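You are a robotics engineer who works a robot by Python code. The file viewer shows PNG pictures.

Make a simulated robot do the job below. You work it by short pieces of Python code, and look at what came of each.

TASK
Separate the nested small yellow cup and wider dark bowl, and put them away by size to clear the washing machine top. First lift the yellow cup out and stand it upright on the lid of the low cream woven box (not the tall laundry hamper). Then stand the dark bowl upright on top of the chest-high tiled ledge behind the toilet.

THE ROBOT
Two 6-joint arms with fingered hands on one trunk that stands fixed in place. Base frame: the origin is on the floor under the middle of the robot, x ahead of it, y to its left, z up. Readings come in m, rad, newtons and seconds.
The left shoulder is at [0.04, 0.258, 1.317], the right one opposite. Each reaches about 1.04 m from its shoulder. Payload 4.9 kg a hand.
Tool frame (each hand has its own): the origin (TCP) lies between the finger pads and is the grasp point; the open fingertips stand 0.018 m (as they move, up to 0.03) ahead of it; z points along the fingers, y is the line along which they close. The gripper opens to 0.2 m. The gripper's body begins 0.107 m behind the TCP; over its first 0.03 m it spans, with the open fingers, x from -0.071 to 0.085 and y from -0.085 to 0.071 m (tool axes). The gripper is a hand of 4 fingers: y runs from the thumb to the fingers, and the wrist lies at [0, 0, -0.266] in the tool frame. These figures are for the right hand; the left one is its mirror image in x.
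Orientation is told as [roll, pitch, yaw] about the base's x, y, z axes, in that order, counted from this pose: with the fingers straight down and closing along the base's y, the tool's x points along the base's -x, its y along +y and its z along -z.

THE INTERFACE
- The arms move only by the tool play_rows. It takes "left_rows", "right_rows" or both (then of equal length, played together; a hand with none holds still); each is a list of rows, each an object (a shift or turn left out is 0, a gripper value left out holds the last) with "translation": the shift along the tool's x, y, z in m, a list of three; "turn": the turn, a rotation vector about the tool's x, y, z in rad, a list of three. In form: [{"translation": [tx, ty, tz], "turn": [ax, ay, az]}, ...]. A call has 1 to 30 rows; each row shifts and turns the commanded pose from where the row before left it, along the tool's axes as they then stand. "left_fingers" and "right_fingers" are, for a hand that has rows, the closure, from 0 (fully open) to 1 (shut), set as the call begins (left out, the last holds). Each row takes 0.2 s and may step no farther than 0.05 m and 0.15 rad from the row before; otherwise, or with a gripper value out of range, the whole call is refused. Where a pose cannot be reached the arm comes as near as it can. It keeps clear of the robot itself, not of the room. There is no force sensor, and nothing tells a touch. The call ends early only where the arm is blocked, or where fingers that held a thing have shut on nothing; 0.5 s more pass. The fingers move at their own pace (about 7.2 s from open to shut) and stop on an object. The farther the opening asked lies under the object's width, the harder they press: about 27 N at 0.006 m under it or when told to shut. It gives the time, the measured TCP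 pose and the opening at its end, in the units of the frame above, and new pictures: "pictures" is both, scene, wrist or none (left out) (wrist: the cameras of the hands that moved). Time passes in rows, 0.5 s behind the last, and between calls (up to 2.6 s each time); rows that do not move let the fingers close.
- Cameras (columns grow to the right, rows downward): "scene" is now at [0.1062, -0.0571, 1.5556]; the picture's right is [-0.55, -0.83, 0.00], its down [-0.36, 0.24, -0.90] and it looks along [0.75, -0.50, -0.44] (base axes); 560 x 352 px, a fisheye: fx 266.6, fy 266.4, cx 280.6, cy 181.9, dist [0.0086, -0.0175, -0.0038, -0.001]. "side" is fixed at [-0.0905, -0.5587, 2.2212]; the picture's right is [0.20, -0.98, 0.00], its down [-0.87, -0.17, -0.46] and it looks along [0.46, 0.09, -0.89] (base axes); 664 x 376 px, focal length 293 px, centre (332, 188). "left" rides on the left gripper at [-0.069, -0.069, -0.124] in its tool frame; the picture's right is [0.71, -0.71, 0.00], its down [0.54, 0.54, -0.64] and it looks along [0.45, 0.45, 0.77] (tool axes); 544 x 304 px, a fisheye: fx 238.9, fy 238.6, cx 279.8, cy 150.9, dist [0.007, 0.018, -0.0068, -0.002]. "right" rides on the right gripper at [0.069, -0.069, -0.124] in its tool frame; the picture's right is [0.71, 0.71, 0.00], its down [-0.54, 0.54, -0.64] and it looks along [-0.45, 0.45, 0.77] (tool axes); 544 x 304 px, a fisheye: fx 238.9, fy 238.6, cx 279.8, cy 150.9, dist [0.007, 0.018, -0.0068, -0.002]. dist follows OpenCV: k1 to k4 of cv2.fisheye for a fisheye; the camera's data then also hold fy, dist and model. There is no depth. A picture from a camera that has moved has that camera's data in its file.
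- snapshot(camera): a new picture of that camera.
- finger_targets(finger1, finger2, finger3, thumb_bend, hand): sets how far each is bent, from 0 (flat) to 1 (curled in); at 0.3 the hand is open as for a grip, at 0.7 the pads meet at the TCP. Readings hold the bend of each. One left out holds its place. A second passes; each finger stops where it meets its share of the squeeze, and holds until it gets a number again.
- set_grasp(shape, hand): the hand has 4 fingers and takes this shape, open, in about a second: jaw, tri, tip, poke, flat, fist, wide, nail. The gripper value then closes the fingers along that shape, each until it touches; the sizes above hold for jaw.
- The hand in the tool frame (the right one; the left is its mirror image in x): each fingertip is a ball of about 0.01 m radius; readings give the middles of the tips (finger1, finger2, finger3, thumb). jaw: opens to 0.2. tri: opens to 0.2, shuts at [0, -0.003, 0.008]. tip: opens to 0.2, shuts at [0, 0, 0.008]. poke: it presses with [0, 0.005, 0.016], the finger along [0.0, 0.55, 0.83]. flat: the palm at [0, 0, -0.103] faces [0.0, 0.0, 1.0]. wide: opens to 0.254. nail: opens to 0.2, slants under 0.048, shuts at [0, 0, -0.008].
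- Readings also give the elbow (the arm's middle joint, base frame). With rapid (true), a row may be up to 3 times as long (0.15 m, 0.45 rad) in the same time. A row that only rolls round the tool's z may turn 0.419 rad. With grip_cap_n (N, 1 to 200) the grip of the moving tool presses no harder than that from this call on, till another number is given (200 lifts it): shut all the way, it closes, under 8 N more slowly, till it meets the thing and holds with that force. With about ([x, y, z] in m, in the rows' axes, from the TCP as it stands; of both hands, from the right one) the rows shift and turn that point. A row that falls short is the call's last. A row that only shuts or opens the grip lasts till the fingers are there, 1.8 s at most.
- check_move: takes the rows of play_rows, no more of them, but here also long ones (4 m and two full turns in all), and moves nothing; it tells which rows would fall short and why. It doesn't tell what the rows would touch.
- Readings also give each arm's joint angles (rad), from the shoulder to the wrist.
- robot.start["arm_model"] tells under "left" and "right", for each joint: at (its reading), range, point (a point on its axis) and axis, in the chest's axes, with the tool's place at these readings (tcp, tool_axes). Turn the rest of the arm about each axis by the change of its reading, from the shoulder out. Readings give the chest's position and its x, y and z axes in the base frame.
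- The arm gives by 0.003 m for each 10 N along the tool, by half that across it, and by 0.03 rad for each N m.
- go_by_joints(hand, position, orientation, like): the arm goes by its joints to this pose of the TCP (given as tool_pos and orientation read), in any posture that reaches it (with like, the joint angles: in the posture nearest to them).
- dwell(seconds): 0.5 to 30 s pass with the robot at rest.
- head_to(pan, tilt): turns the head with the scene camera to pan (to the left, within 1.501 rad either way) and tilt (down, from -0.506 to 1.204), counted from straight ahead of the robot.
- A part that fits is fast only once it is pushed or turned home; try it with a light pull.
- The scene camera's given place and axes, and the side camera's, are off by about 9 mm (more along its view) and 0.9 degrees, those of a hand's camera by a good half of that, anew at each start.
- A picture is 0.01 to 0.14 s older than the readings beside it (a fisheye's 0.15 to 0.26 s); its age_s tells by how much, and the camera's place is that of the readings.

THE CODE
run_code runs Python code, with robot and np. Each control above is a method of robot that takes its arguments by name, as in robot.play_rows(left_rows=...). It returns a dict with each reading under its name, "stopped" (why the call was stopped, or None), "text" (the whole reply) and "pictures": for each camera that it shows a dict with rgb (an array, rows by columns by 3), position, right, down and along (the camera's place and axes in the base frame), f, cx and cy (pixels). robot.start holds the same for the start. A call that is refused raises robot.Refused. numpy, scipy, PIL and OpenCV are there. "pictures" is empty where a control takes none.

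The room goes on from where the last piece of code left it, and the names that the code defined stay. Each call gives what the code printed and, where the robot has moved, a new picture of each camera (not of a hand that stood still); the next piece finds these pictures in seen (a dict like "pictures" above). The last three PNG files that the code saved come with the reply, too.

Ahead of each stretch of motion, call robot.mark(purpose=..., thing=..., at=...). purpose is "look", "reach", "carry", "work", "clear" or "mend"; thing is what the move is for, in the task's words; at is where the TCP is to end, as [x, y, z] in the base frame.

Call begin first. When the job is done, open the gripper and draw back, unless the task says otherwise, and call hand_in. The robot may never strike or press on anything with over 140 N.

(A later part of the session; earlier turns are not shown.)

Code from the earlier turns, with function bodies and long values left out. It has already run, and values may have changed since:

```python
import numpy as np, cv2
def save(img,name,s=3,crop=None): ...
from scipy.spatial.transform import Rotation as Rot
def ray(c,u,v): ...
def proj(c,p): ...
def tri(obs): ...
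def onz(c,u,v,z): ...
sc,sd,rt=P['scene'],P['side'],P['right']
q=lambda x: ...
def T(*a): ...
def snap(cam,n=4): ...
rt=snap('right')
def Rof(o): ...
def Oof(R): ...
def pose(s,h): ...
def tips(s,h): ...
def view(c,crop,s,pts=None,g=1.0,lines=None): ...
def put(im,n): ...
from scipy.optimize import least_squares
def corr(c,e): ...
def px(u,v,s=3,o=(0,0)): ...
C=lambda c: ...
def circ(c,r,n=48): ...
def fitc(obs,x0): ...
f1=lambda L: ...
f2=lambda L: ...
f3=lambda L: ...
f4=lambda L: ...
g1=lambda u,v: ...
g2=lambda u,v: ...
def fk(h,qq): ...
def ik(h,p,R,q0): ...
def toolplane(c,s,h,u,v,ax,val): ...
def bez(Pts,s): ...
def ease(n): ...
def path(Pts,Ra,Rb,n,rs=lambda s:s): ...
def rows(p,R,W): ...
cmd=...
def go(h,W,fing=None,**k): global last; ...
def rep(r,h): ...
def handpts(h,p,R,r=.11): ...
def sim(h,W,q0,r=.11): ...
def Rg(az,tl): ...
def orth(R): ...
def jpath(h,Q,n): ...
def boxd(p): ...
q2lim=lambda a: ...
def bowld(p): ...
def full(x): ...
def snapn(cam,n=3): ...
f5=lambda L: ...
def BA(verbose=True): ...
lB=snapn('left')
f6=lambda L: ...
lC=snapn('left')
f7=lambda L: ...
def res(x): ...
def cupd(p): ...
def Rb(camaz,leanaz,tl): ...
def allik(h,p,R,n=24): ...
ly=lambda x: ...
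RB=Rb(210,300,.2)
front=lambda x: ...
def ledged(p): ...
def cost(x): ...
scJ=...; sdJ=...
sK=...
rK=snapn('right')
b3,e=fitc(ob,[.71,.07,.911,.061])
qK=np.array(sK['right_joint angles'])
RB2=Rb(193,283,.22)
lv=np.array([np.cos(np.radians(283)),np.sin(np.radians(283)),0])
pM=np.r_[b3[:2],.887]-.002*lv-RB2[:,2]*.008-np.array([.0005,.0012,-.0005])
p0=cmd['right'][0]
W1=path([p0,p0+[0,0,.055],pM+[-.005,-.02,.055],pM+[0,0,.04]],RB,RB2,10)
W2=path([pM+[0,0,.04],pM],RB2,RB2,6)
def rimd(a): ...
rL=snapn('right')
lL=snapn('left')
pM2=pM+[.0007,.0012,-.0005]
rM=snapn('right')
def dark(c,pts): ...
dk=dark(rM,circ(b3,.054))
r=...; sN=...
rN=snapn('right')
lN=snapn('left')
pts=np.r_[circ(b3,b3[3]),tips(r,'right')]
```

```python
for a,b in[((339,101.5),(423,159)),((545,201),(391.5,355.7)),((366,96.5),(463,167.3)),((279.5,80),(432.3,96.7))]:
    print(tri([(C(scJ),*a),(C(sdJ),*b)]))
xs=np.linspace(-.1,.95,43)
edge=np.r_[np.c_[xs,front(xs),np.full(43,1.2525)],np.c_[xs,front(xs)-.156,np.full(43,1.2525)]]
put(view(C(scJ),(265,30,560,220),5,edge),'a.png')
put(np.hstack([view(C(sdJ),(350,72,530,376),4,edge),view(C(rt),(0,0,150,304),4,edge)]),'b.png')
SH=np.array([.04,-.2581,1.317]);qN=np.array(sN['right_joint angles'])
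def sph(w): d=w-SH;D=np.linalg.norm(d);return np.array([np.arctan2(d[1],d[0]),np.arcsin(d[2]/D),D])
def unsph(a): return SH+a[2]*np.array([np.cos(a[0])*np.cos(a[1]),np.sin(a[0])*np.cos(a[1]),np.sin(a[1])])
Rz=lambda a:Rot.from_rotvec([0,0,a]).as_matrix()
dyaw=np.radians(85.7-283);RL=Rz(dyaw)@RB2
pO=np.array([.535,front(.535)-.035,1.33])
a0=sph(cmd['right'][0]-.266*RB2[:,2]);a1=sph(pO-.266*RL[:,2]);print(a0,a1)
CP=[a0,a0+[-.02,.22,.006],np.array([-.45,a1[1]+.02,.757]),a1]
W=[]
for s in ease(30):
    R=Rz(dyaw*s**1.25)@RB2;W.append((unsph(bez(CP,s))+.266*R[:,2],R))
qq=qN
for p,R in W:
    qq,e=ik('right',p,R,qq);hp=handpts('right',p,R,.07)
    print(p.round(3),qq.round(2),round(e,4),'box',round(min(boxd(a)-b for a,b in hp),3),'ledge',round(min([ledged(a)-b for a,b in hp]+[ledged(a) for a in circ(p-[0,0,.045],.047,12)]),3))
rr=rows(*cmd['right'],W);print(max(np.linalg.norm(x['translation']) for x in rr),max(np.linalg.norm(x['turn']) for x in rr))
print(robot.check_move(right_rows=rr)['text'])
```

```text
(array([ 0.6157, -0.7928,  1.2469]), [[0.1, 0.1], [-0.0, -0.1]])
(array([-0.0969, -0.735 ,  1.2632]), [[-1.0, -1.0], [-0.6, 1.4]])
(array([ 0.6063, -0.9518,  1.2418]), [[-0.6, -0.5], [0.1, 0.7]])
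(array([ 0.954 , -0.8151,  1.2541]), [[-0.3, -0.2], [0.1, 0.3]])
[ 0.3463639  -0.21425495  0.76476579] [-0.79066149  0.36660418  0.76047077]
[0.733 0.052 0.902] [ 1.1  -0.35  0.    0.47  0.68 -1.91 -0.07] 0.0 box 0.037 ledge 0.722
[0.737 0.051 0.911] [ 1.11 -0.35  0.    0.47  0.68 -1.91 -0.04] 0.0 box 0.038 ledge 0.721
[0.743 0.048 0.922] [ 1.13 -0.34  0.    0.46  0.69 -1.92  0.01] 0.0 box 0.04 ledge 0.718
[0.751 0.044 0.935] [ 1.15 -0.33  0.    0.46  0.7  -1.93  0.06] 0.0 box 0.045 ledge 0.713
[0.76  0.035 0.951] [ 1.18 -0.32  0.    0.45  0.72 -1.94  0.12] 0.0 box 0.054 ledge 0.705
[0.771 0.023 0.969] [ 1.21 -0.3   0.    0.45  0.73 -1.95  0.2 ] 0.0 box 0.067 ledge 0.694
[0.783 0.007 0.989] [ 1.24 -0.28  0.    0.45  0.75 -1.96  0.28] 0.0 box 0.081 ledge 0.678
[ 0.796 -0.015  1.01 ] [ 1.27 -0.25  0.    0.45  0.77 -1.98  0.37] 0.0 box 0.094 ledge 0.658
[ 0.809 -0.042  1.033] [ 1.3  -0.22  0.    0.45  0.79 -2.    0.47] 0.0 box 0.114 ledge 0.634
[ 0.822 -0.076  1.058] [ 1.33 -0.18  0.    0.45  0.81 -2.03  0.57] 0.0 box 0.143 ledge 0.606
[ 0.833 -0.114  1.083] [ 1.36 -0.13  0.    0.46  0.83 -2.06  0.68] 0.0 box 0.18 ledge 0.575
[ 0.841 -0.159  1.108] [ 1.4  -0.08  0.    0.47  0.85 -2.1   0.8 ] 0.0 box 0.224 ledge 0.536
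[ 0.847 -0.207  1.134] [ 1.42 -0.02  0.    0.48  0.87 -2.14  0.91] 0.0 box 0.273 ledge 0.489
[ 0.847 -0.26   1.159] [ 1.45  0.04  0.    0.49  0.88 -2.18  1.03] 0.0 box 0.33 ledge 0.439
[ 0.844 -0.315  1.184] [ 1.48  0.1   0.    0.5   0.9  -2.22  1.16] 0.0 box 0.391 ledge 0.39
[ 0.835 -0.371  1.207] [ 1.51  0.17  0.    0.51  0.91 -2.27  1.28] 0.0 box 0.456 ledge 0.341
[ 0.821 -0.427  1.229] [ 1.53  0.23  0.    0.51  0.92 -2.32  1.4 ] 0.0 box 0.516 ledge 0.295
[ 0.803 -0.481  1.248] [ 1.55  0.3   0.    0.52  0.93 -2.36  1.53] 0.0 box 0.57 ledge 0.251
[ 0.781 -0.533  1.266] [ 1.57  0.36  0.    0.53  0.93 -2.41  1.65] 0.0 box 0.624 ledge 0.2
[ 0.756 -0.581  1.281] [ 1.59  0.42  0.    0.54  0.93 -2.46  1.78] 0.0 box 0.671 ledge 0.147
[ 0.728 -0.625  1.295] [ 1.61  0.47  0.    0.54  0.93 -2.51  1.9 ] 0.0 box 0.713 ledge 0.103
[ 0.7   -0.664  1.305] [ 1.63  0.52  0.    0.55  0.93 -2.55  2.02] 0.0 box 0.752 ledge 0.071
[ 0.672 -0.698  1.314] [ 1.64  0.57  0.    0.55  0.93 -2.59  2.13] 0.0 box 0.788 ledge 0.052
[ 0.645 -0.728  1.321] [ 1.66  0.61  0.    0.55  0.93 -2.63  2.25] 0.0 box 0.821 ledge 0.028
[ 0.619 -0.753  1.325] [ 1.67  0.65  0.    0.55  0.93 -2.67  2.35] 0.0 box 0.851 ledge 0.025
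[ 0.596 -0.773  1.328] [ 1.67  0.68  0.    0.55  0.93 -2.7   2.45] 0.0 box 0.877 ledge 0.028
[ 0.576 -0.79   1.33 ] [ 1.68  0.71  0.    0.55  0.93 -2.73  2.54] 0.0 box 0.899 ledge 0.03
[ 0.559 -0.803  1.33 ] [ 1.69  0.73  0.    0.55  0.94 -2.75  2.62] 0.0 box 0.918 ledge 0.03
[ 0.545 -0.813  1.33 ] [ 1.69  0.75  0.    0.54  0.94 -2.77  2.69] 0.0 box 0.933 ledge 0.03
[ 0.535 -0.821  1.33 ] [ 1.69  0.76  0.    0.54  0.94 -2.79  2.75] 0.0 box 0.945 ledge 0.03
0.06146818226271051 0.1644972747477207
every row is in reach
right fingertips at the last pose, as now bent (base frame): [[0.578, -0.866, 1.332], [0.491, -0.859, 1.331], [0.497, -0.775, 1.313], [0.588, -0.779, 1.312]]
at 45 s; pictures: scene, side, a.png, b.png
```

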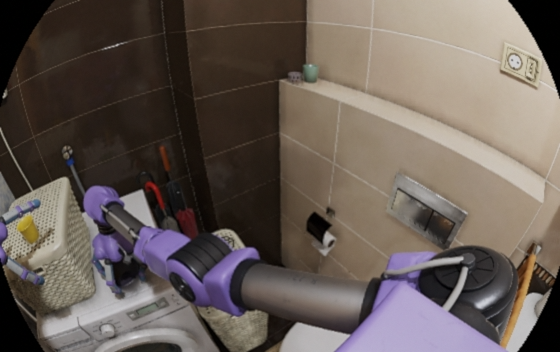

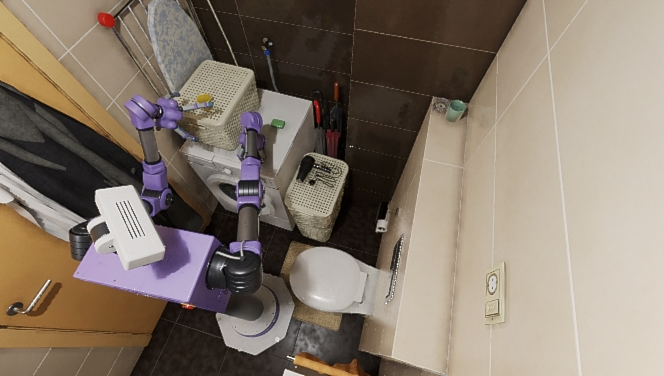

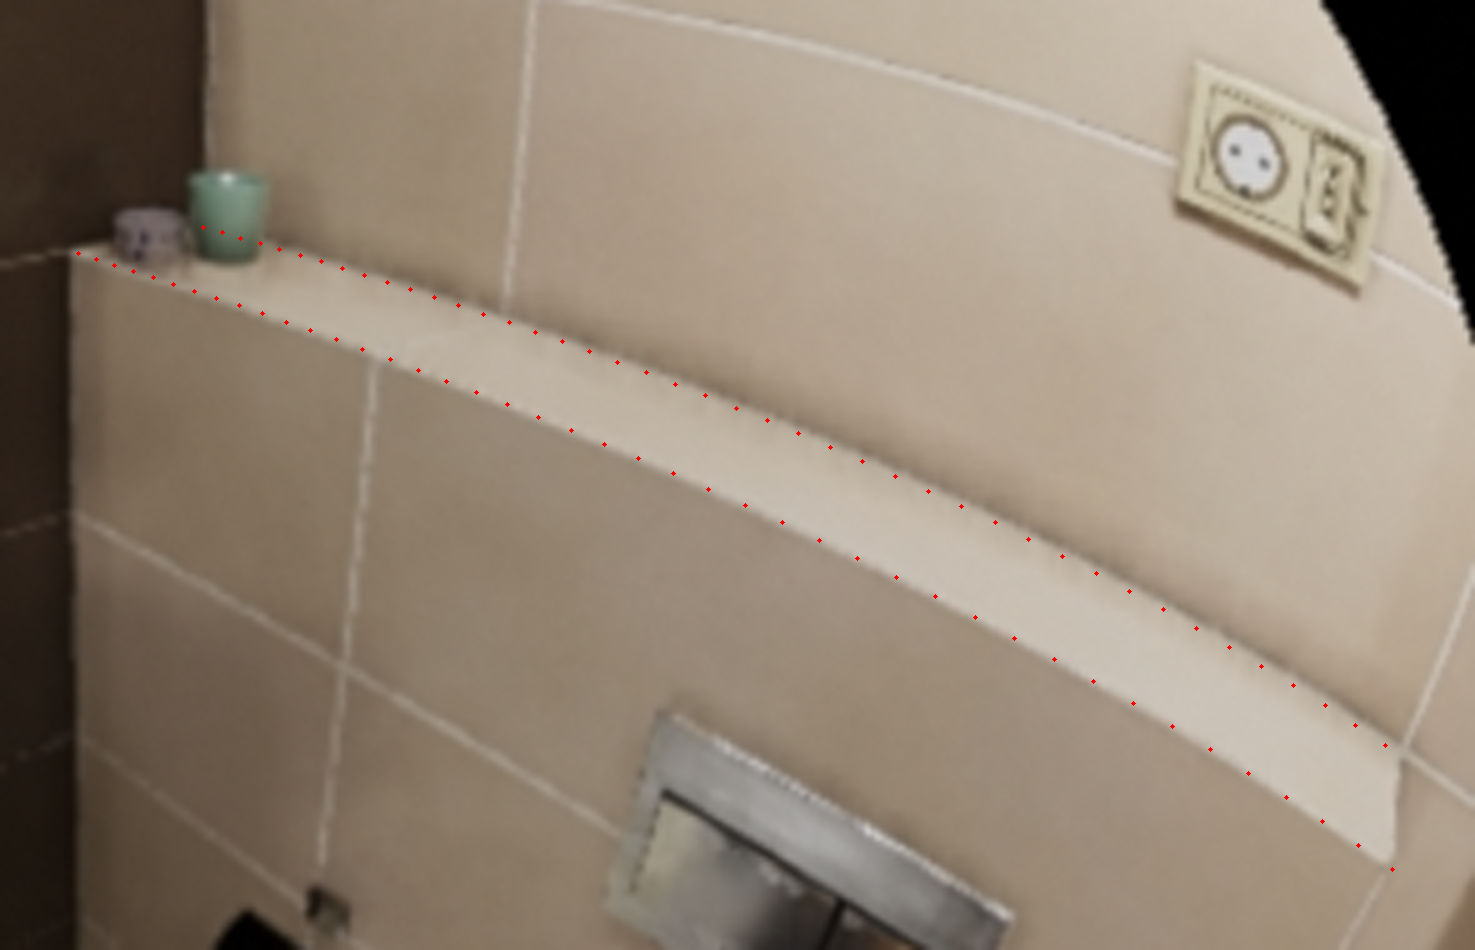

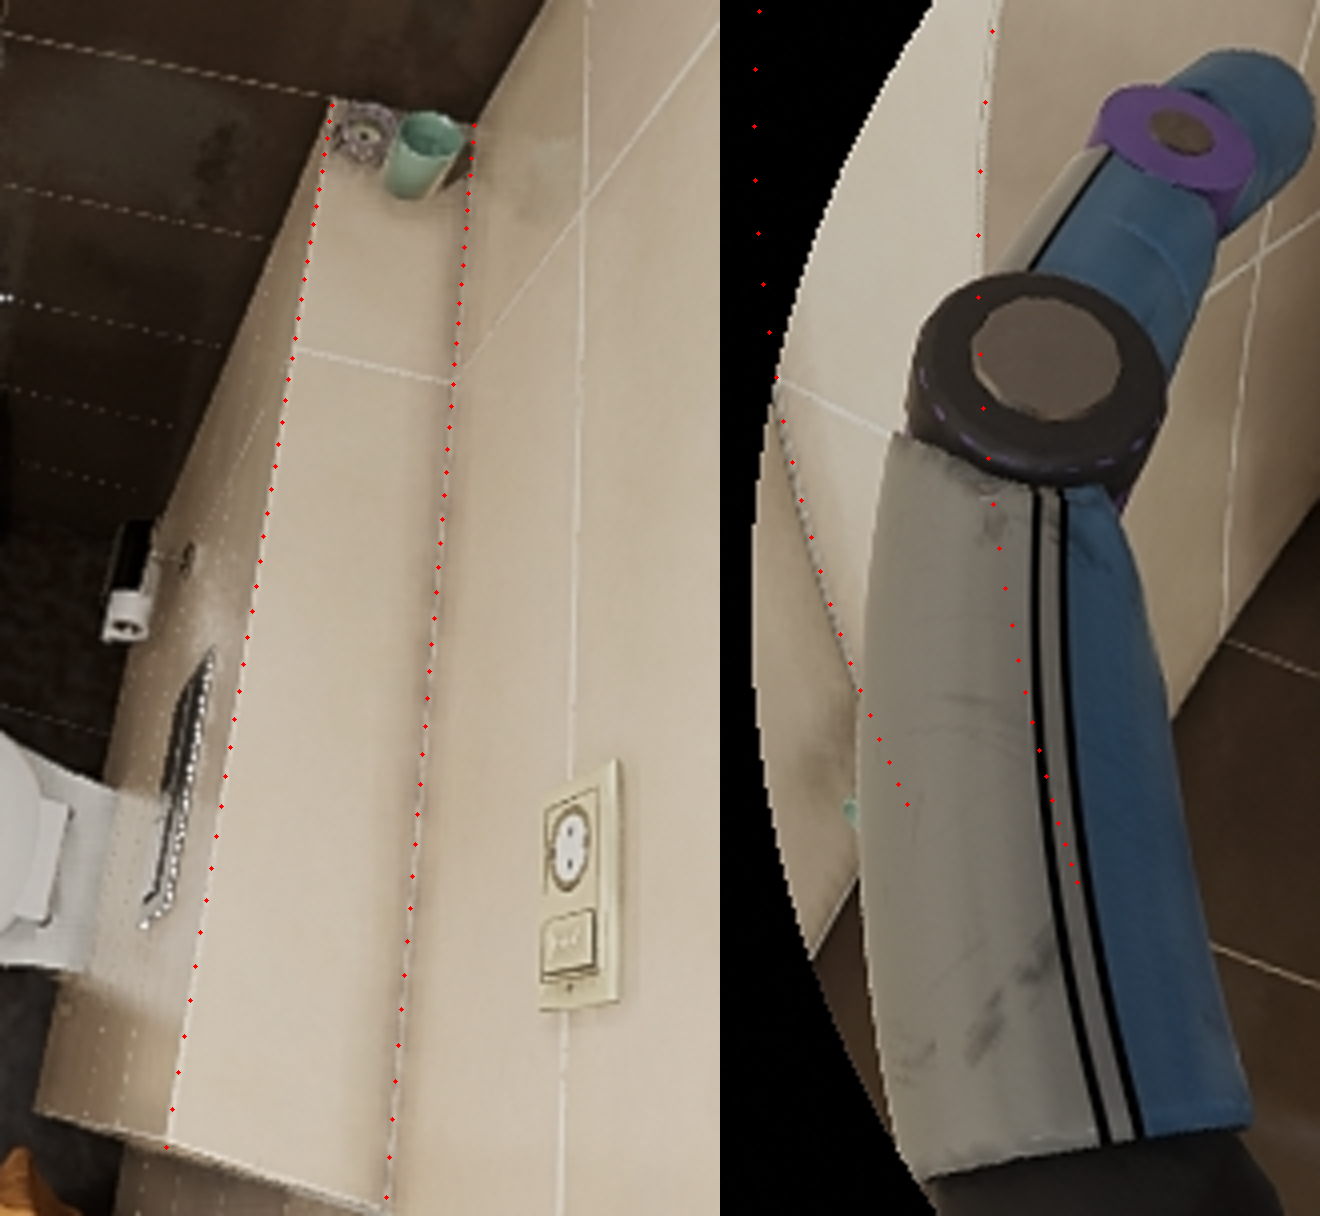

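```python
pO=np.array([.538,front(.538)-.04,1.328]);a1=sph(pO-.266*RL[:,2])
CP=[a0,a0+[-.02,.22,.004],np.array([-.45,a1[1]+.04,.757]),a1]
def cpose(s):
    R=Rz(dyaw*s**1.25)@RB2;return (unsph(bez(CP,s))+.266*R[:,2],R)
s1=.075
WA=[cpose(s*s1) for s in ease(5)]
w=np.ones(30);w[:4]=[.4,.65,.85,.95];w[-7:]=[.97,.92,.85,.75,.6,.42,.22];w=np.cumsum(w)/w.sum()
WB=[cpose(s1+(1-s1)*s) for s in w]
rr=rows(*WA[-1],WB);print(max(np.linalg.norm(x['translation']) for x in rr),max(np.linalg.norm(x['turn']) for x in rr),WA[-1][0],a1)
t=robot.check_move(right_rows=rows(*cmd['right'],WA))['text'];print(t)
def rimfit(c,x0,rad=.0612):
    cc=C(c);g=cv2.GaussianBlur(c['rgb'].astype(np.float32),(0,0),.7);x=np.array(x0,float)
    from scipy.ndimage import map_coordinates as mc
    for wdt in(.008,.004):
        n=np.array([x[3],x[4],1.]);n/=np.linalg.norm(n);u=np.cross([0,1,0],n);u/=np.linalg.norm(u);v=np.cross(n,u);Pn=[]
        for a in np.linspace(0,2*np.pi,72,endpoint=False):
            rs=np.linspace(rad-wdt,rad+wdt,61);uv=proj(cc,x[:3]+np.outer(rs,np.cos(a)*u+np.sin(a)*v))
            I=mc(g[...,1],[uv[:,1],uv[:,0]],order=1);dI=np.convolve(I,[1,1,1,0,-1,-1,-1],'valid');k=dI.argmax()
            if I[-1]-I[0]>35: Pn.append(uv[k+3])
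        D=np.array([ray(cc,*p) for p in Pn])
        def res(y):
            n=np.array([y[3],y[4],1.]);n/=np.linalg.norm(n);p=cc['position']+D*(((y[:3]-cc['position'])@n)/(D@n))[:,None]
            return (np.linalg.norm(p-y[:3],axis=1)-rad)*1000
        o=least_squares(res,x,loss='soft_l1',f_scale=.3);x=o.x
    return x.round(4),round(o.fun.std(),2),len(Pn)
print('before',rimfit(rM,[*b3[:3],0,0]),'gripped',rimfit(rN,[b3[0]-.002,b3[1]-.006,b3[2],0,0]))
if t.startswith('every'):
    robot.mark(purpose="carry",thing="dark bowl",at=[.525,-.857,1.297])
    r=go('right',WA);sP=r;rP=snapn('right')
    print(rimfit(rP,[*(b3[:3]+[-.002,-.006,0]+WA[-1][0]-pM2),0,0]))
    put(np.vstack([view(rN,(100,20,450,260),3,g=.7),view(rP,(100,20,450,260),3,g=.7)]),'a.png')
```

```text
0.04889696428495674 0.1424565614239599 [0.74940759 0.04419863 0.93391939] [-0.79281679  0.36143513  0.76520279]
every row is in reach
right fingertips at the last pose, as now bent (base frame): [[0.7, 0.082, 0.936], [0.786, 0.09, 0.936], [0.795, 0.005, 0.917], [0.705, -0.006, 0.916]]
before (array([ 0.7301,  0.052 ,  0.9099,  0.0027, -0.0048]), np.float64(0.75), 61) gripped (array([ 0.7305,  0.0441,  0.9108,  0.003 , -0.0207]), np.float64(0.68), 62)
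stopped None t 46.4 pos [0.7508 0.0452 0.9337] ori [0.154, 0.153, -0.679] err [ 0.0014  0.001  -0.0002] [-0.003  0.     0.003]
 gap 0.1106 [0.49, 0.51, 0.49, 0.46] [[0.0615, -0.0035, 0.0077], [-0.0005, 0.0576, 0.0081], [-0.0624, -0.0028, 0.0078], [0.0002, -0.0692, 0.0074]] q [1.171, -0.333, 0.0, 0.422, 0.698, -1.906, 0.042]
(array([ 0.7503,  0.0384,  0.9512, -0.0013, -0.0172]), np.float64(0.95), 55)
at 46 s; pictures: scene, right, side, a.png
```

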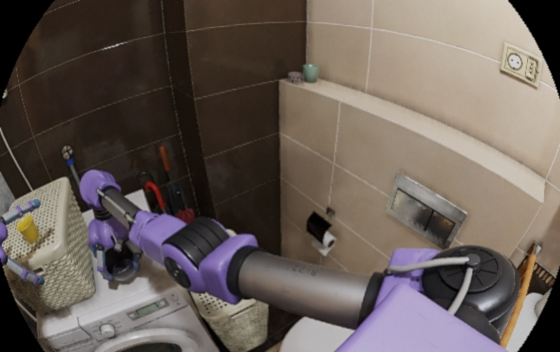

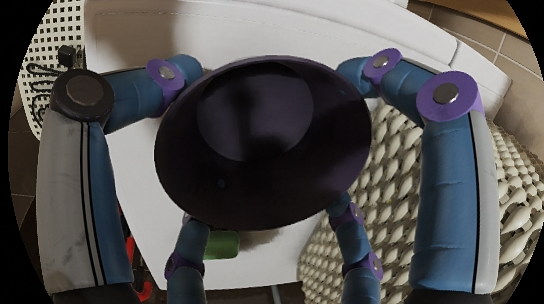

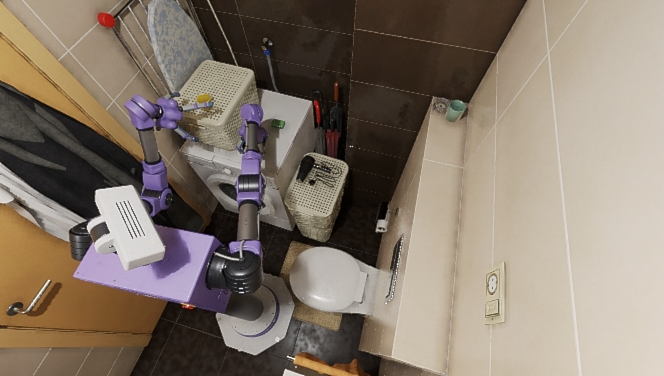

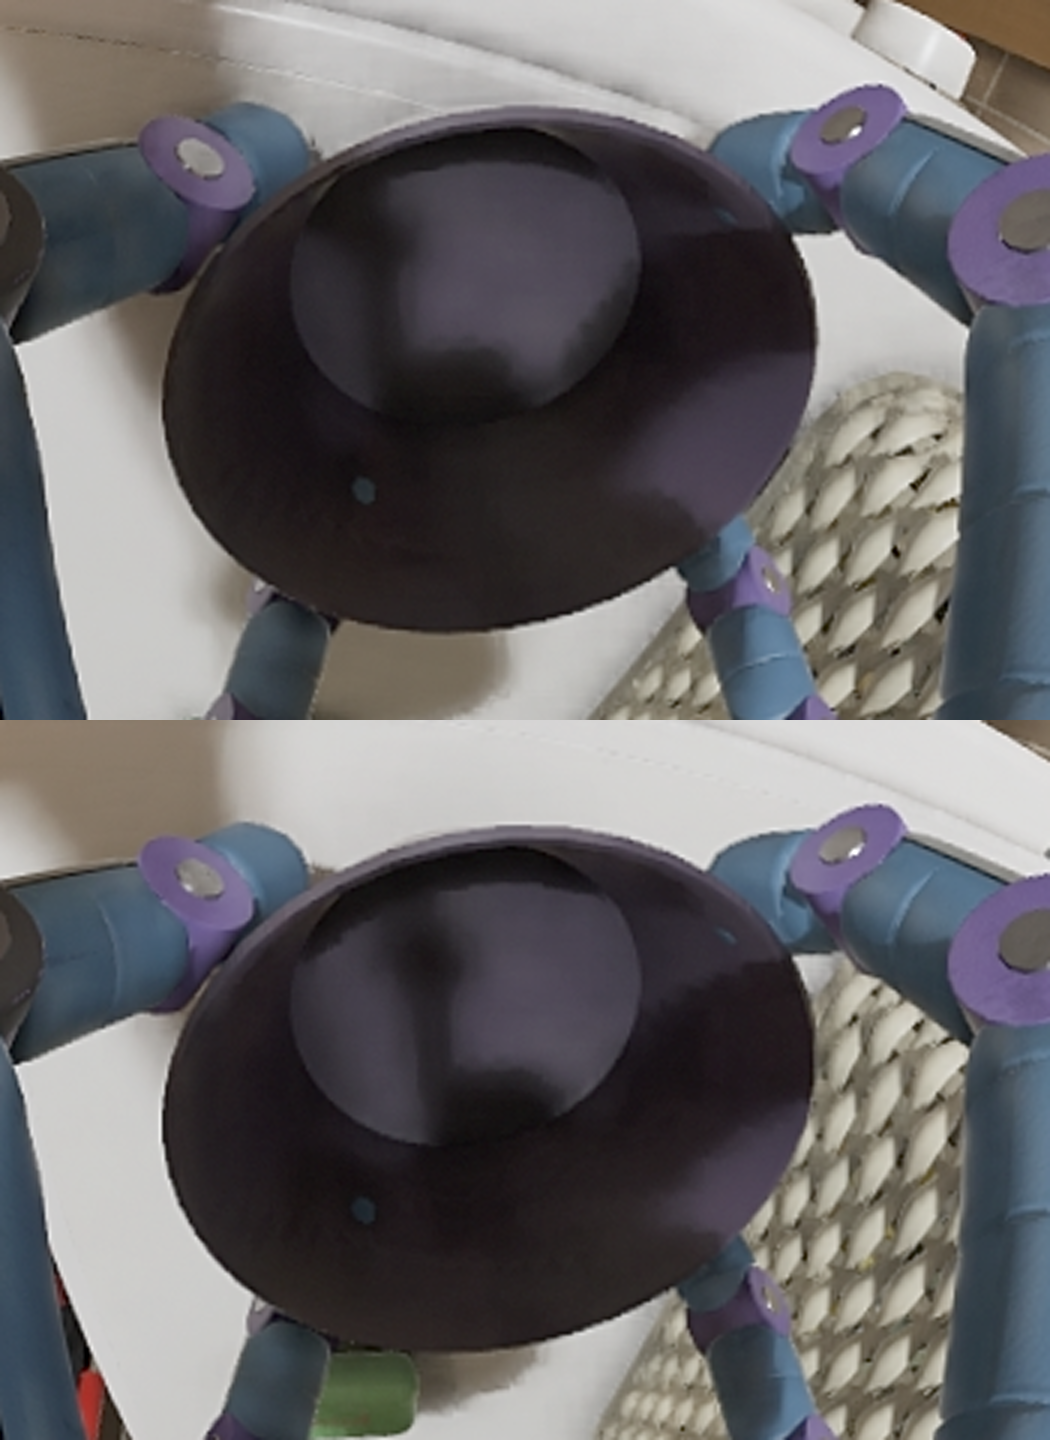

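```python
t=robot.check_move(right_rows=rows(*cmd['right'],WB))['text'];print(t)
cl=min(min(.955+(a[1]+.815)*.075-a[0]-b for a,b in handpts('right',p,R,.07)) for p,R in WB if p[1]<-.28);print('brown wall',cl)
if t.startswith('every') and cl>.035:
    r=go('right',WB);sQ=r
    rQ=snapn('right');scQ=snapn('scene');sdQ=snapn('side')
    bq=rimfit(rQ,[*(pO+[0,.007,.017]),0,0]);print(bq)
    pts=np.r_[edge,tips(r,'right'),circ(bq[0],.0612)]
    put(view(C(rQ),(0,0,544,304),3,pts),'a.png')
    put(np.hstack([view(C(scQ),(290,10,430,150),6,pts),view(C(sdQ),(365,90,505,230),6,pts)]),'b.png')
```

```text
every row is in reach
right fingertips at the last pose, as now bent (base frame): [[0.581, -0.872, 1.33], [0.494, -0.864, 1.329], [0.5, -0.78, 1.31], [0.591, -0.784, 1.31]]
brown wall 0.06151992751293146
stopped None t 52.8 pos [ 0.5376 -0.826   1.3276] ori [0.157, 0.154, 2.295] err [-0.0004 -0.0002 -0.0004] [0.001 0.001 0.002]
 gap 0.1106 [0.49, 0.51, 0.49, 0.46] [[0.0615, -0.0035, 0.0077], [-0.0005, 0.0576, 0.0081], [-0.0624, -0.0028, 0.0078], [0.0002, -0.0692, 0.0074]] q [1.728, 0.759, 0.0, 0.482, 0.822, -2.676, 2.646]
(array([ 0.5401, -0.8192,  1.3443, -0.0017, -0.0027]), np.float64(0.9), 43)
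at 53 s; pictures: scene, right, side, a.png, b.png
```

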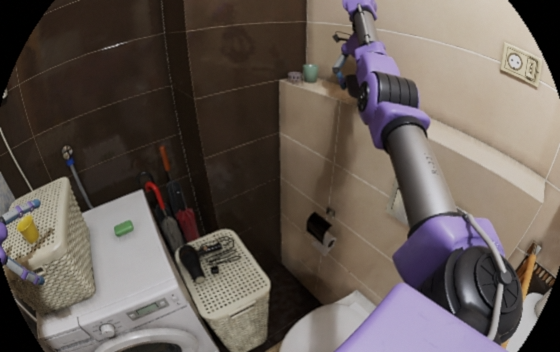

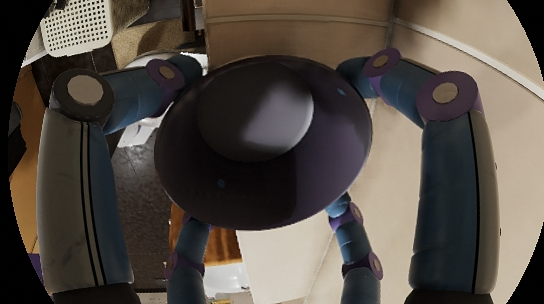

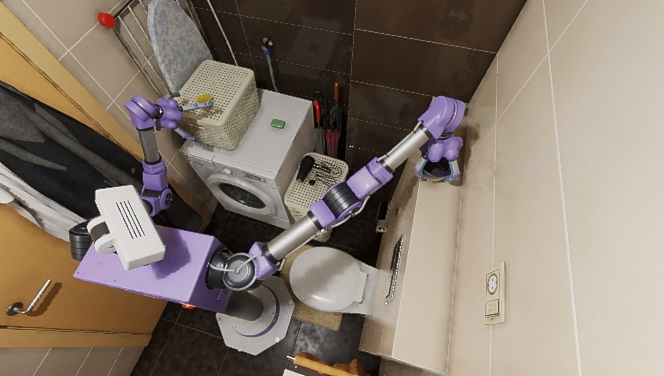

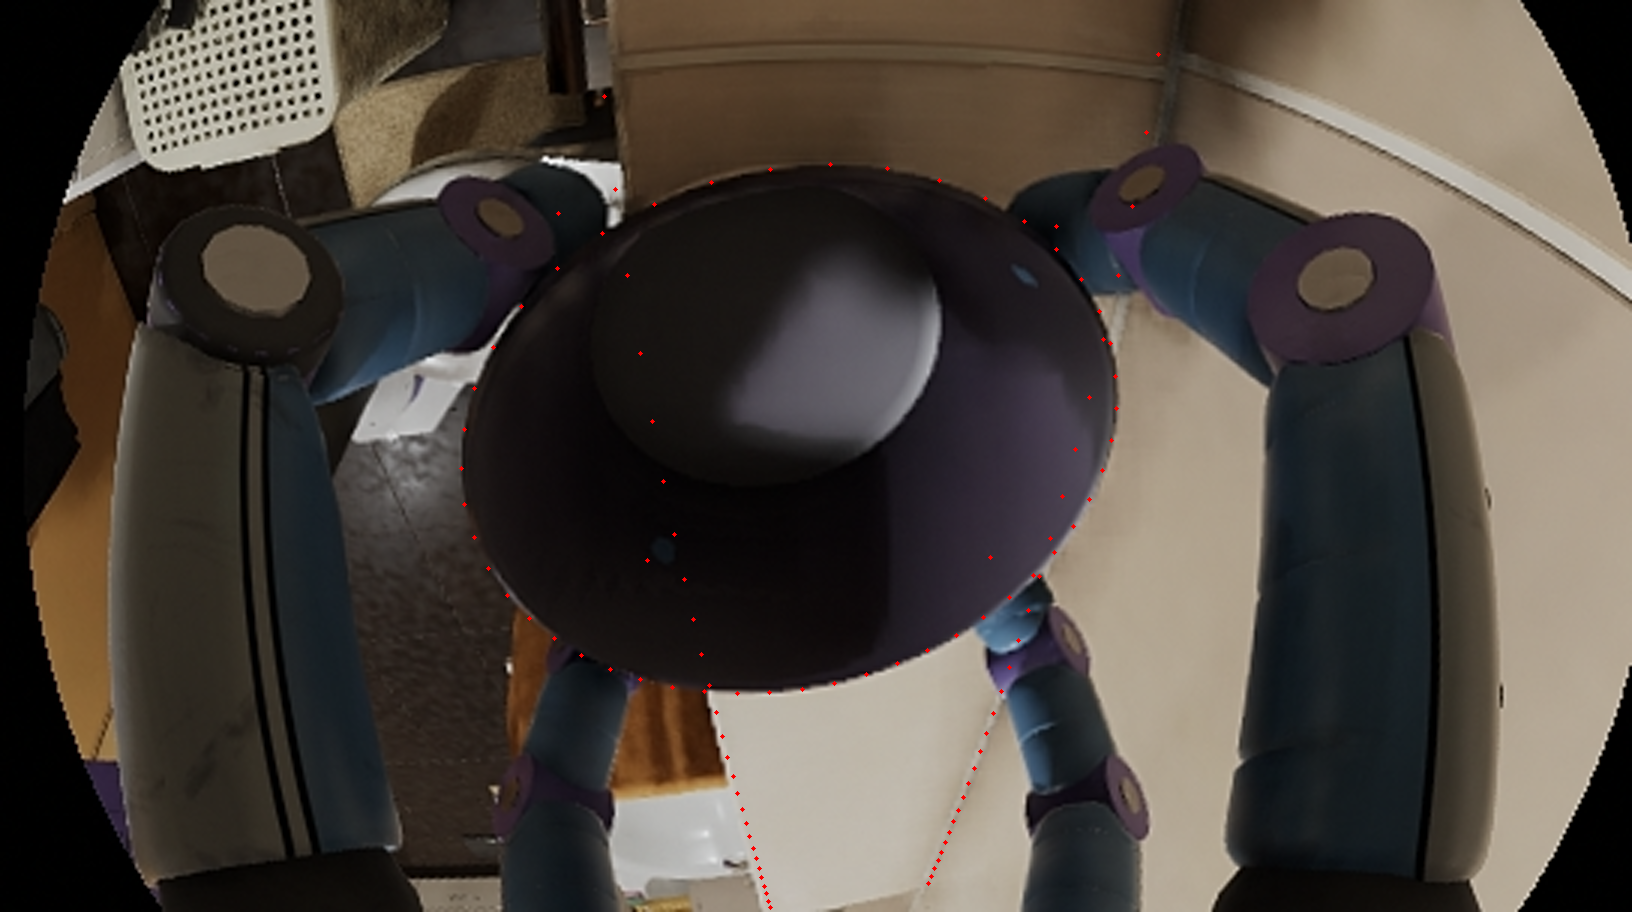

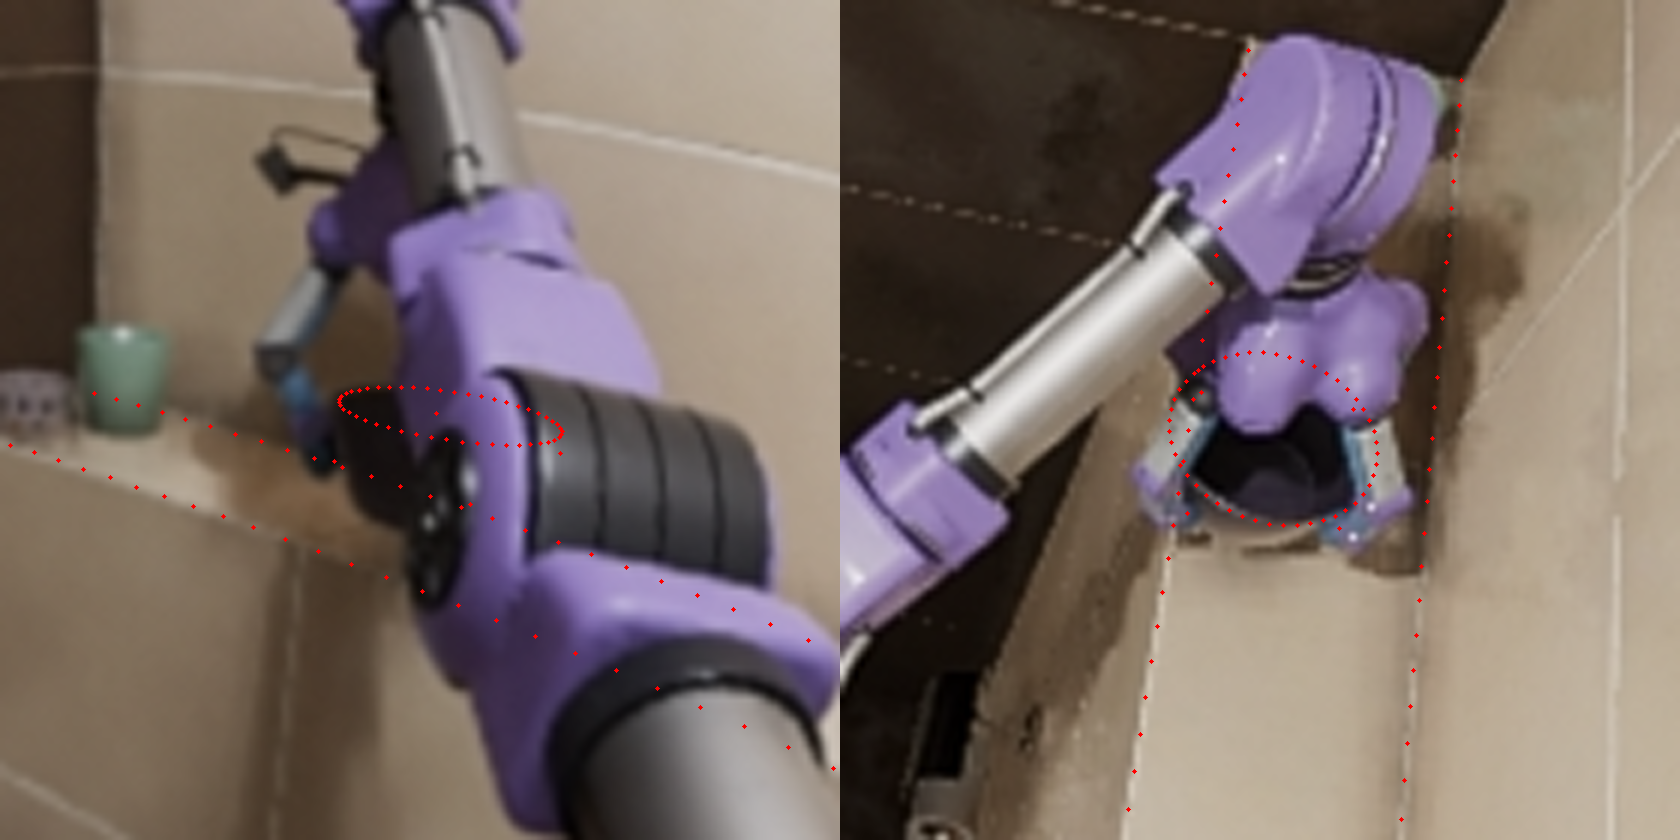

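```python
A=tri([(C(rQ),*px(618,63)),(C(scJ),*px(375,357,5,(265,30))),(C(sdJ),*px(293,349,4,(350,72))),(C(sc),*px(1135,460))]);print('front',A)
B=tri([(C(rQ),*px(1172,73)),(C(sdJ),*px(455,383,4,(350,72))),(C(rt),*px(43,286))]);print('back',B)
D=tri([(C(rQ),*px(1175,61)),(C(scJ),*px(508,318,5,(265,30))),(C(sdJ),*px(457,379,4,(350,72)))]);print('wall seam',D)
for z in(1.248,1.252):
    print(z,[(lambda p:(float(p[0]),round(float(front(p[0])-p[1]),4)))(onz(C(rQ),*px(u,v),z)) for u,v in[(612,10),(622,150),(710,700),(735,800),(1172,73),(1120,320),(990,730),(950,830)]])
# washer top height from its panel corner and drawer seam
print('washer',tri([(C(rK),*px(614,155)),(C(rL),*px(310,57)),(C(rN),*px(226,79))]))
put(np.hstack([view(rK,(170,10,260,100),6,g=1),view(rL,(75,0,165,90),6),view(rN,(50,0,140,90),6)]),'a.png')
print('bowl base',fitc([(lC,[px(u,v,7,(170,20)) for u,v in[(330,240),(400,160),(520,85),(690,45),(800,58),(860,80)]]),(lB,f6([(330,200),(450,100),(560,55),(660,43),(760,58)]))],[.697,-.035,.85,.044]))
```

```text
front (array([ 0.6106, -0.7923,  1.2522]), [[-4.6, -3.1], [0.7, -0.4], [0.3, 0.3], [0.0, 0.4]])
back (array([ 0.598 , -0.9455,  1.257 ]), [[-2.7, -3.4], [-0.4, 0.1], [-2.0, -0.6]])
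wall seam (array([ 0.601 , -0.9478,  1.2577]), [[-0.9, -2.3], [0.3, -0.5], [-0.2, 0.5]])
1.248 [(0.6209, 0.0036), (0.584, 0.0027), (0.3296, -0.0016), (0.2058, -0.0029), (0.5932, 0.166), (0.5039, 0.1649), (0.2183, 0.1613), (0.041, 0.1596)]
1.252 [(0.621, 0.0039), (0.585, 0.0029), (0.336, -0.0013), (0.2148, -0.0025), (0.594, 0.1628), (0.5066, 0.1618), (0.227, 0.1583), (0.0535, 0.1566)]
washer (array([ 0.6736, -0.0879,  0.846 ]), [[0.8, -0.8], [-0.8, 1.0], [0.5, -0.2]])
bowl base (array([ 0.7005, -0.032 ,  0.8603,  0.043 ]), np.float64(0.9345772994261862))
at 53 s; pictures: a.png
```

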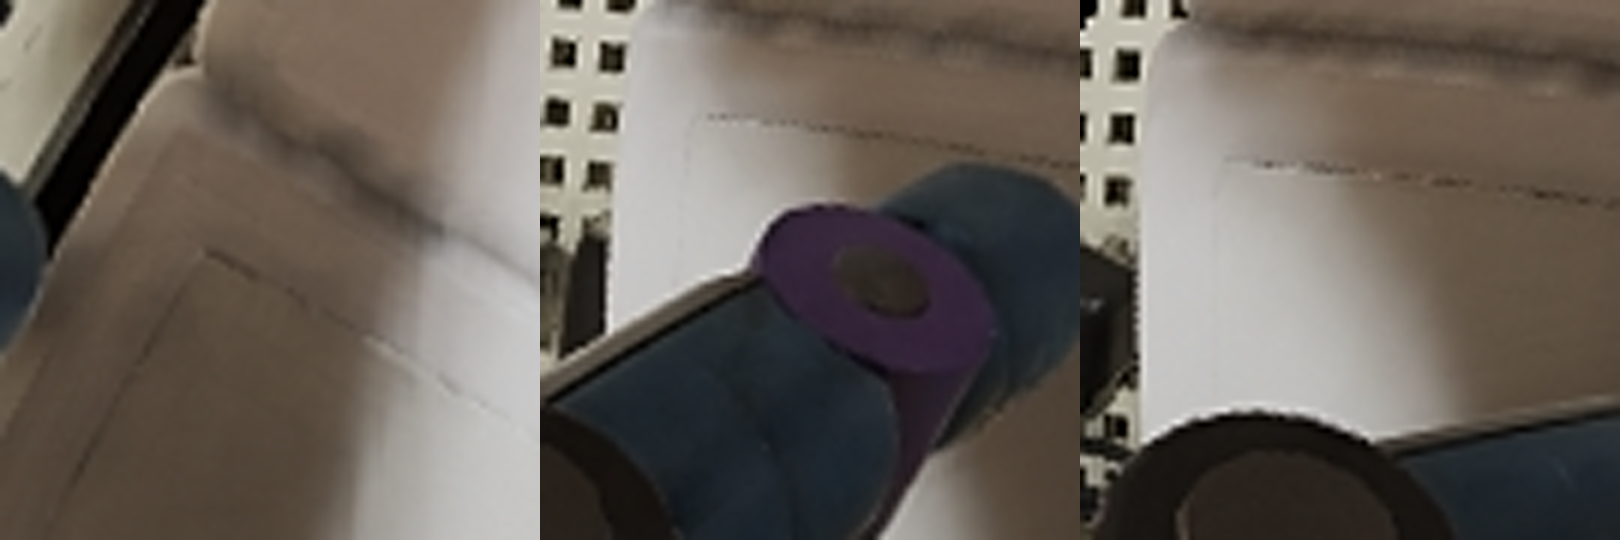

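```python
p0=cmd['right'][0];qQ=np.array(sQ['right_joint angles'])
pR=np.array([.516,front(.516)-.0755,1.3035])
W=path([p0,np.r_[pR[:2],1.325],pR],RL,RL,8)
for dz in(-.008,0,.045): print(ik('right',pR+[0,0,dz],RL,qQ))
t=robot.check_move(right_rows=rows(*cmd['right'],W+[(pR-[0,0,.01],RL)]))['text'];print(t)
if t.startswith('every'):
    robot.mark(purpose="carry",thing="dark bowl",at=[.516,float(pR[1]),1.298])
    r=go('right',W);sR=r
    rR=snapn('right');scR=snapn('scene');sdR=snapn('side')
    bq=rimfit(rR,[*(pR+[0,.007,.017]),0,0]);print(bq)
    pts=np.r_[edge,circ(bq[0],.0612),circ([*bq[0][:2],1.254],.043)]
    put(view(C(rR),(0,0,544,304),3,pts,g=.8),'a.png')
    put(np.hstack([view(C(scR),(320,50,390,120),12,pts,g=.7),view(C(sdR),(405,135,475,205),12,pts)]),'b.png')
```

```text
(array([ 1.6613544 ,  0.82751347,  0.        ,  0.49647485,  0.80054155,
       -2.57761779,  2.53350304]), np.float64(3.55160228043856e-10))
(array([ 1.70858263,  0.81795766,  0.        ,  0.4533894 ,  0.74098527,
       -2.54940385,  2.50626376]), np.float64(1.9947463382627414e-12))
(array([ 1.99430842,  0.77264831,  0.        ,  0.16996534,  0.39510816,
       -2.35760829,  2.37672018]), np.float64(0.005939992585767352))
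every row is in reach
right fingertips at the last pose, as now bent (base frame): [[0.559, -0.906, 1.295], [0.472, -0.898, 1.295], [0.478, -0.814, 1.276], [0.569, -0.818, 1.275]]
stopped None t 54.6 pos [ 0.5189 -0.8609  1.3045] ori [0.157, 0.154, 2.297] err [ 0.0029 -0.0012  0.001 ] [0.001 0.001 0.004]
 gap 0.1106 [0.49, 0.51, 0.49, 0.46] [[0.0615, -0.0035, 0.0077], [-0.0005, 0.0576, 0.0081], [-0.0624, -0.0028, 0.0078], [0.0002, -0.0692, 0.0074]] q [1.738, 0.812, 0.0, 0.415, 0.686, -2.506, 2.471]
(array([ 0.5183, -0.8509,  1.32  ,  0.0105,  0.0396]), np.float64(0.93), 27)
at 55 s; pictures: scene, right, side, a.png, b.png
```

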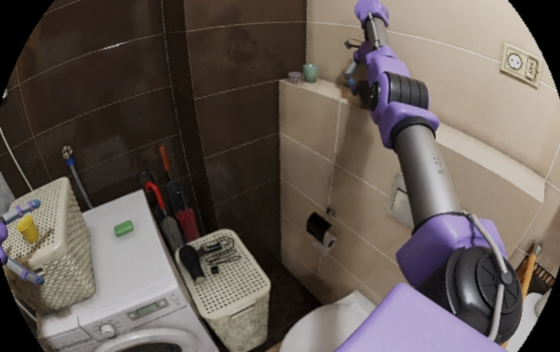

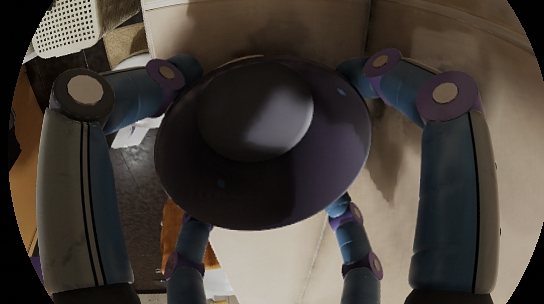

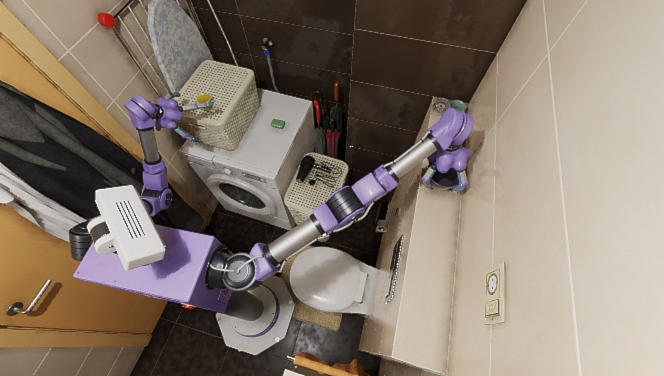

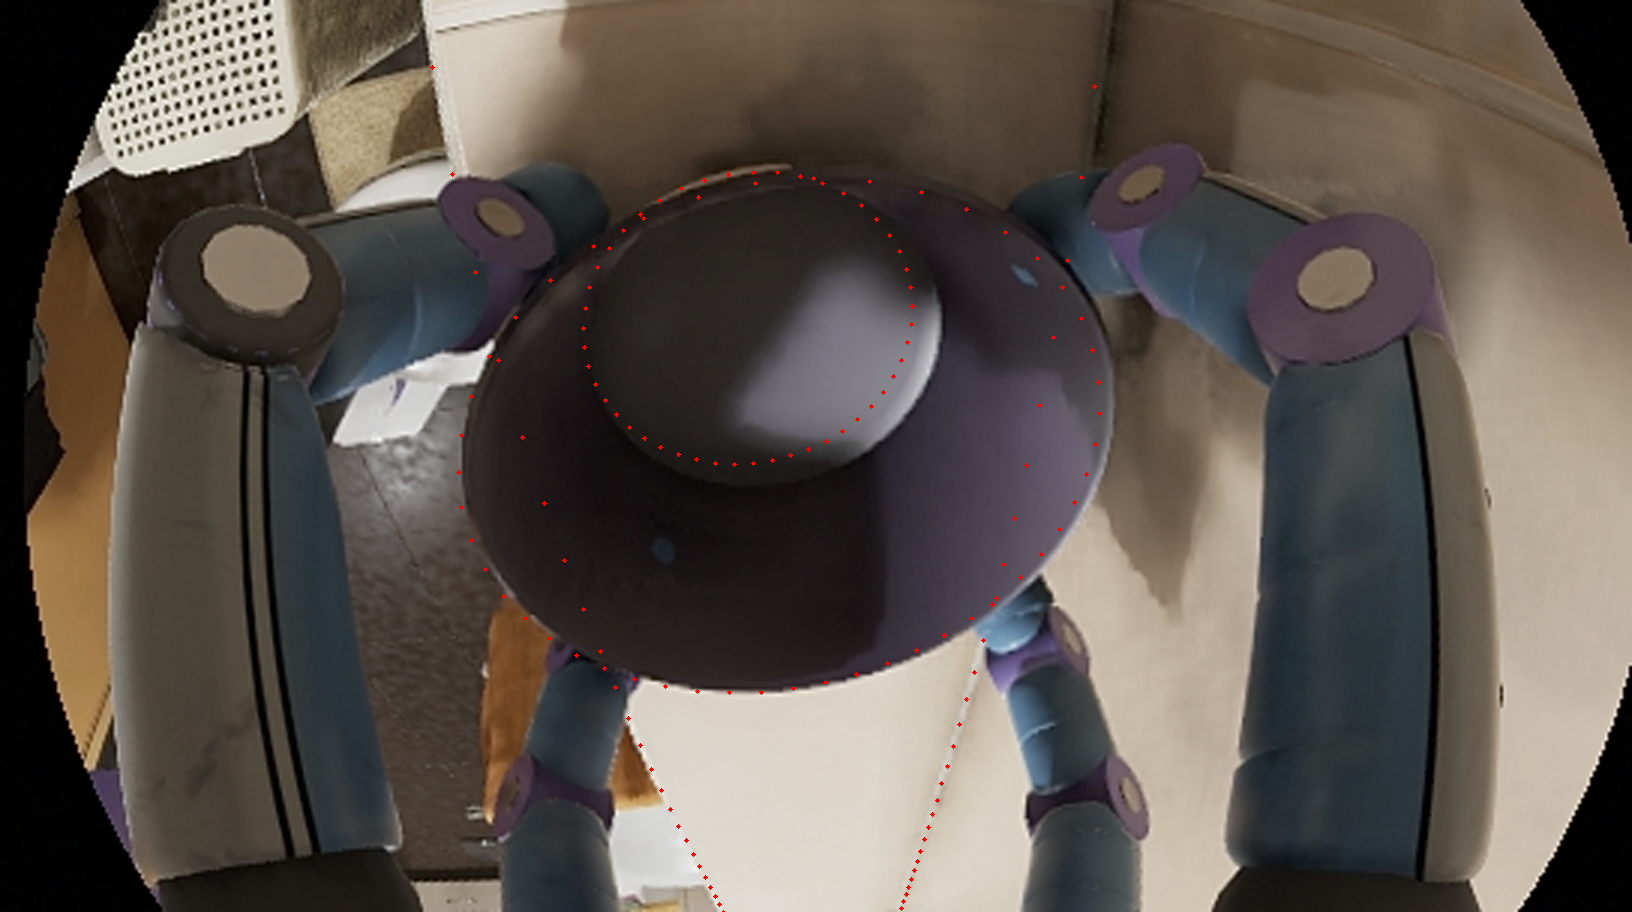

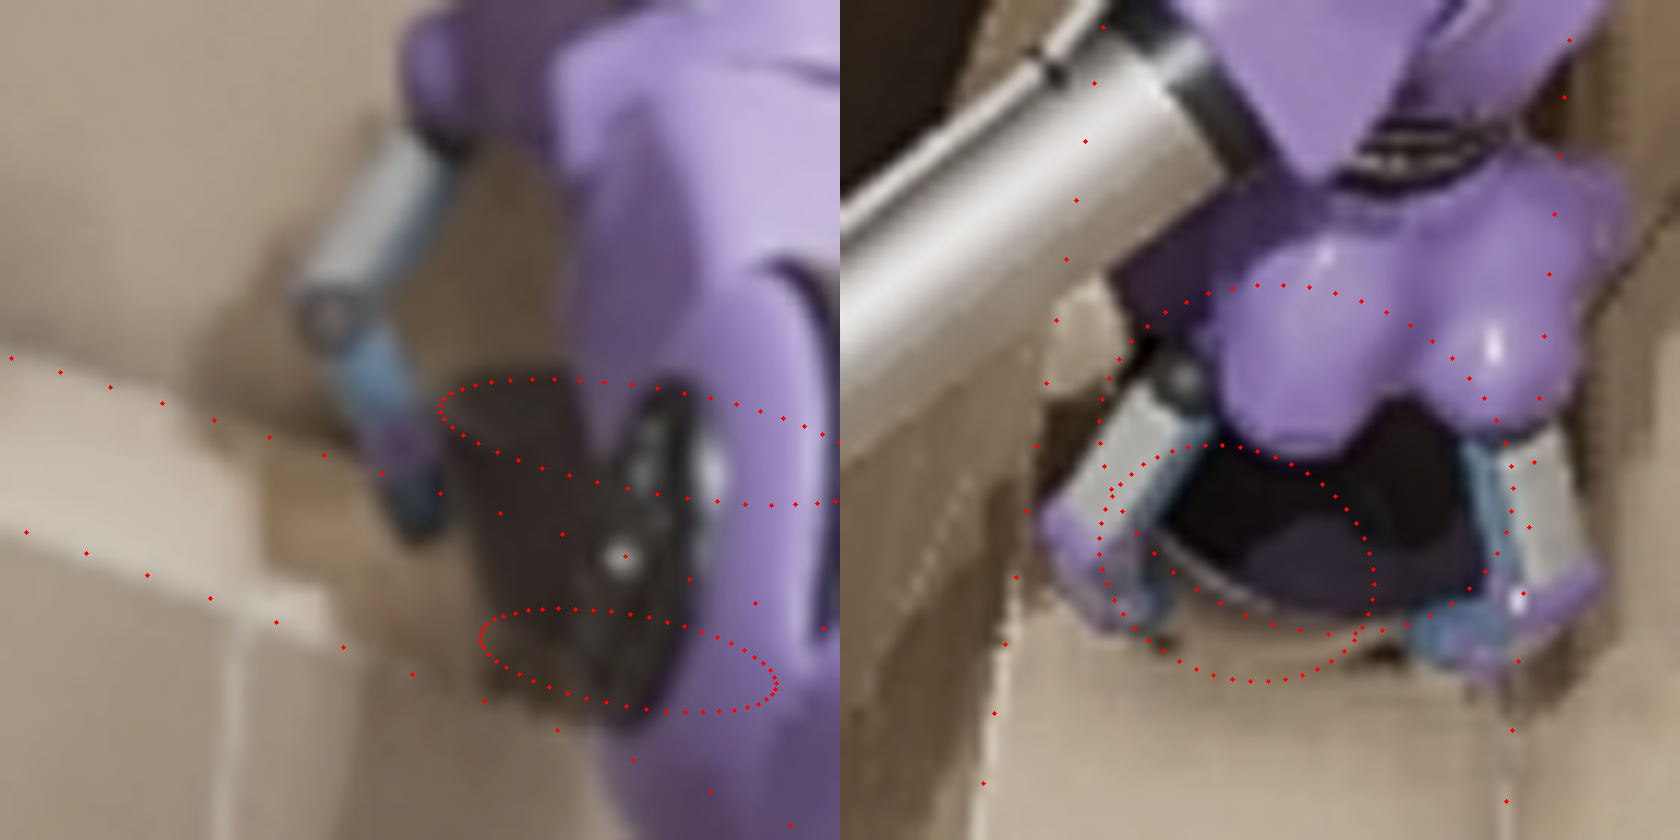

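```python
print(tri([(C(rQ),*px(616,63)),(C(rR),*px(426,21))]))
for z in(1.248,1.252,1.256):
    print(z,[round(float(front(p[0])-p[1]),4) for p in[onz(C(c),*px(u,v),z) for c,u,v in[(rQ,622,150),(rR,447,130),(rQ,1168,100),(rR,1103,100)]]])
p0=cmd['right'][0]
r=go('right',path([p0,p0+[-.001,.0005,-.0075]],RL,RL,4));sS=r
rS=snapn('right');scS=snapn('scene')
put(np.vstack([view(rR,(100,0,450,240),3,g=.6),view(rS,(100,0,450,240),3,g=.6)]),'a.png')
put(np.hstack([view(scR,(320,50,390,120),12,g=.7),view(scS,(320,50,390,120),12,g=.7)]),'b.png')
```

```text
(array([ 0.6099, -0.7962,  1.2676]), [[0.2, -0.6], [-0.2, 0.7]])
1.248 [0.0027, -0.0004, 0.1662, 0.1622]
1.252 [0.0029, 0.0008, 0.163, 0.1596]
1.256 [0.0033, 0.002, 0.1598, 0.1569]
stopped None t 55.8 pos [ 0.5166 -0.8602  1.2963] ori [0.156, 0.154, 2.297] err [ 0.0016 -0.001   0.0003] [0.001 0.    0.004]
 gap 0.1106 [0.49, 0.51, 0.49, 0.46] [[0.0615, -0.0035, 0.0077], [-0.0008, 0.0587, 0.008], [-0.0614, -0.0029, 0.0075], [0.0002, -0.0692, 0.0074]] q [1.674, 0.824, 0.0, 0.485, 0.785, -2.569, 2.524]
at 56 s; pictures: scene, right, side, a.png, b.png
```

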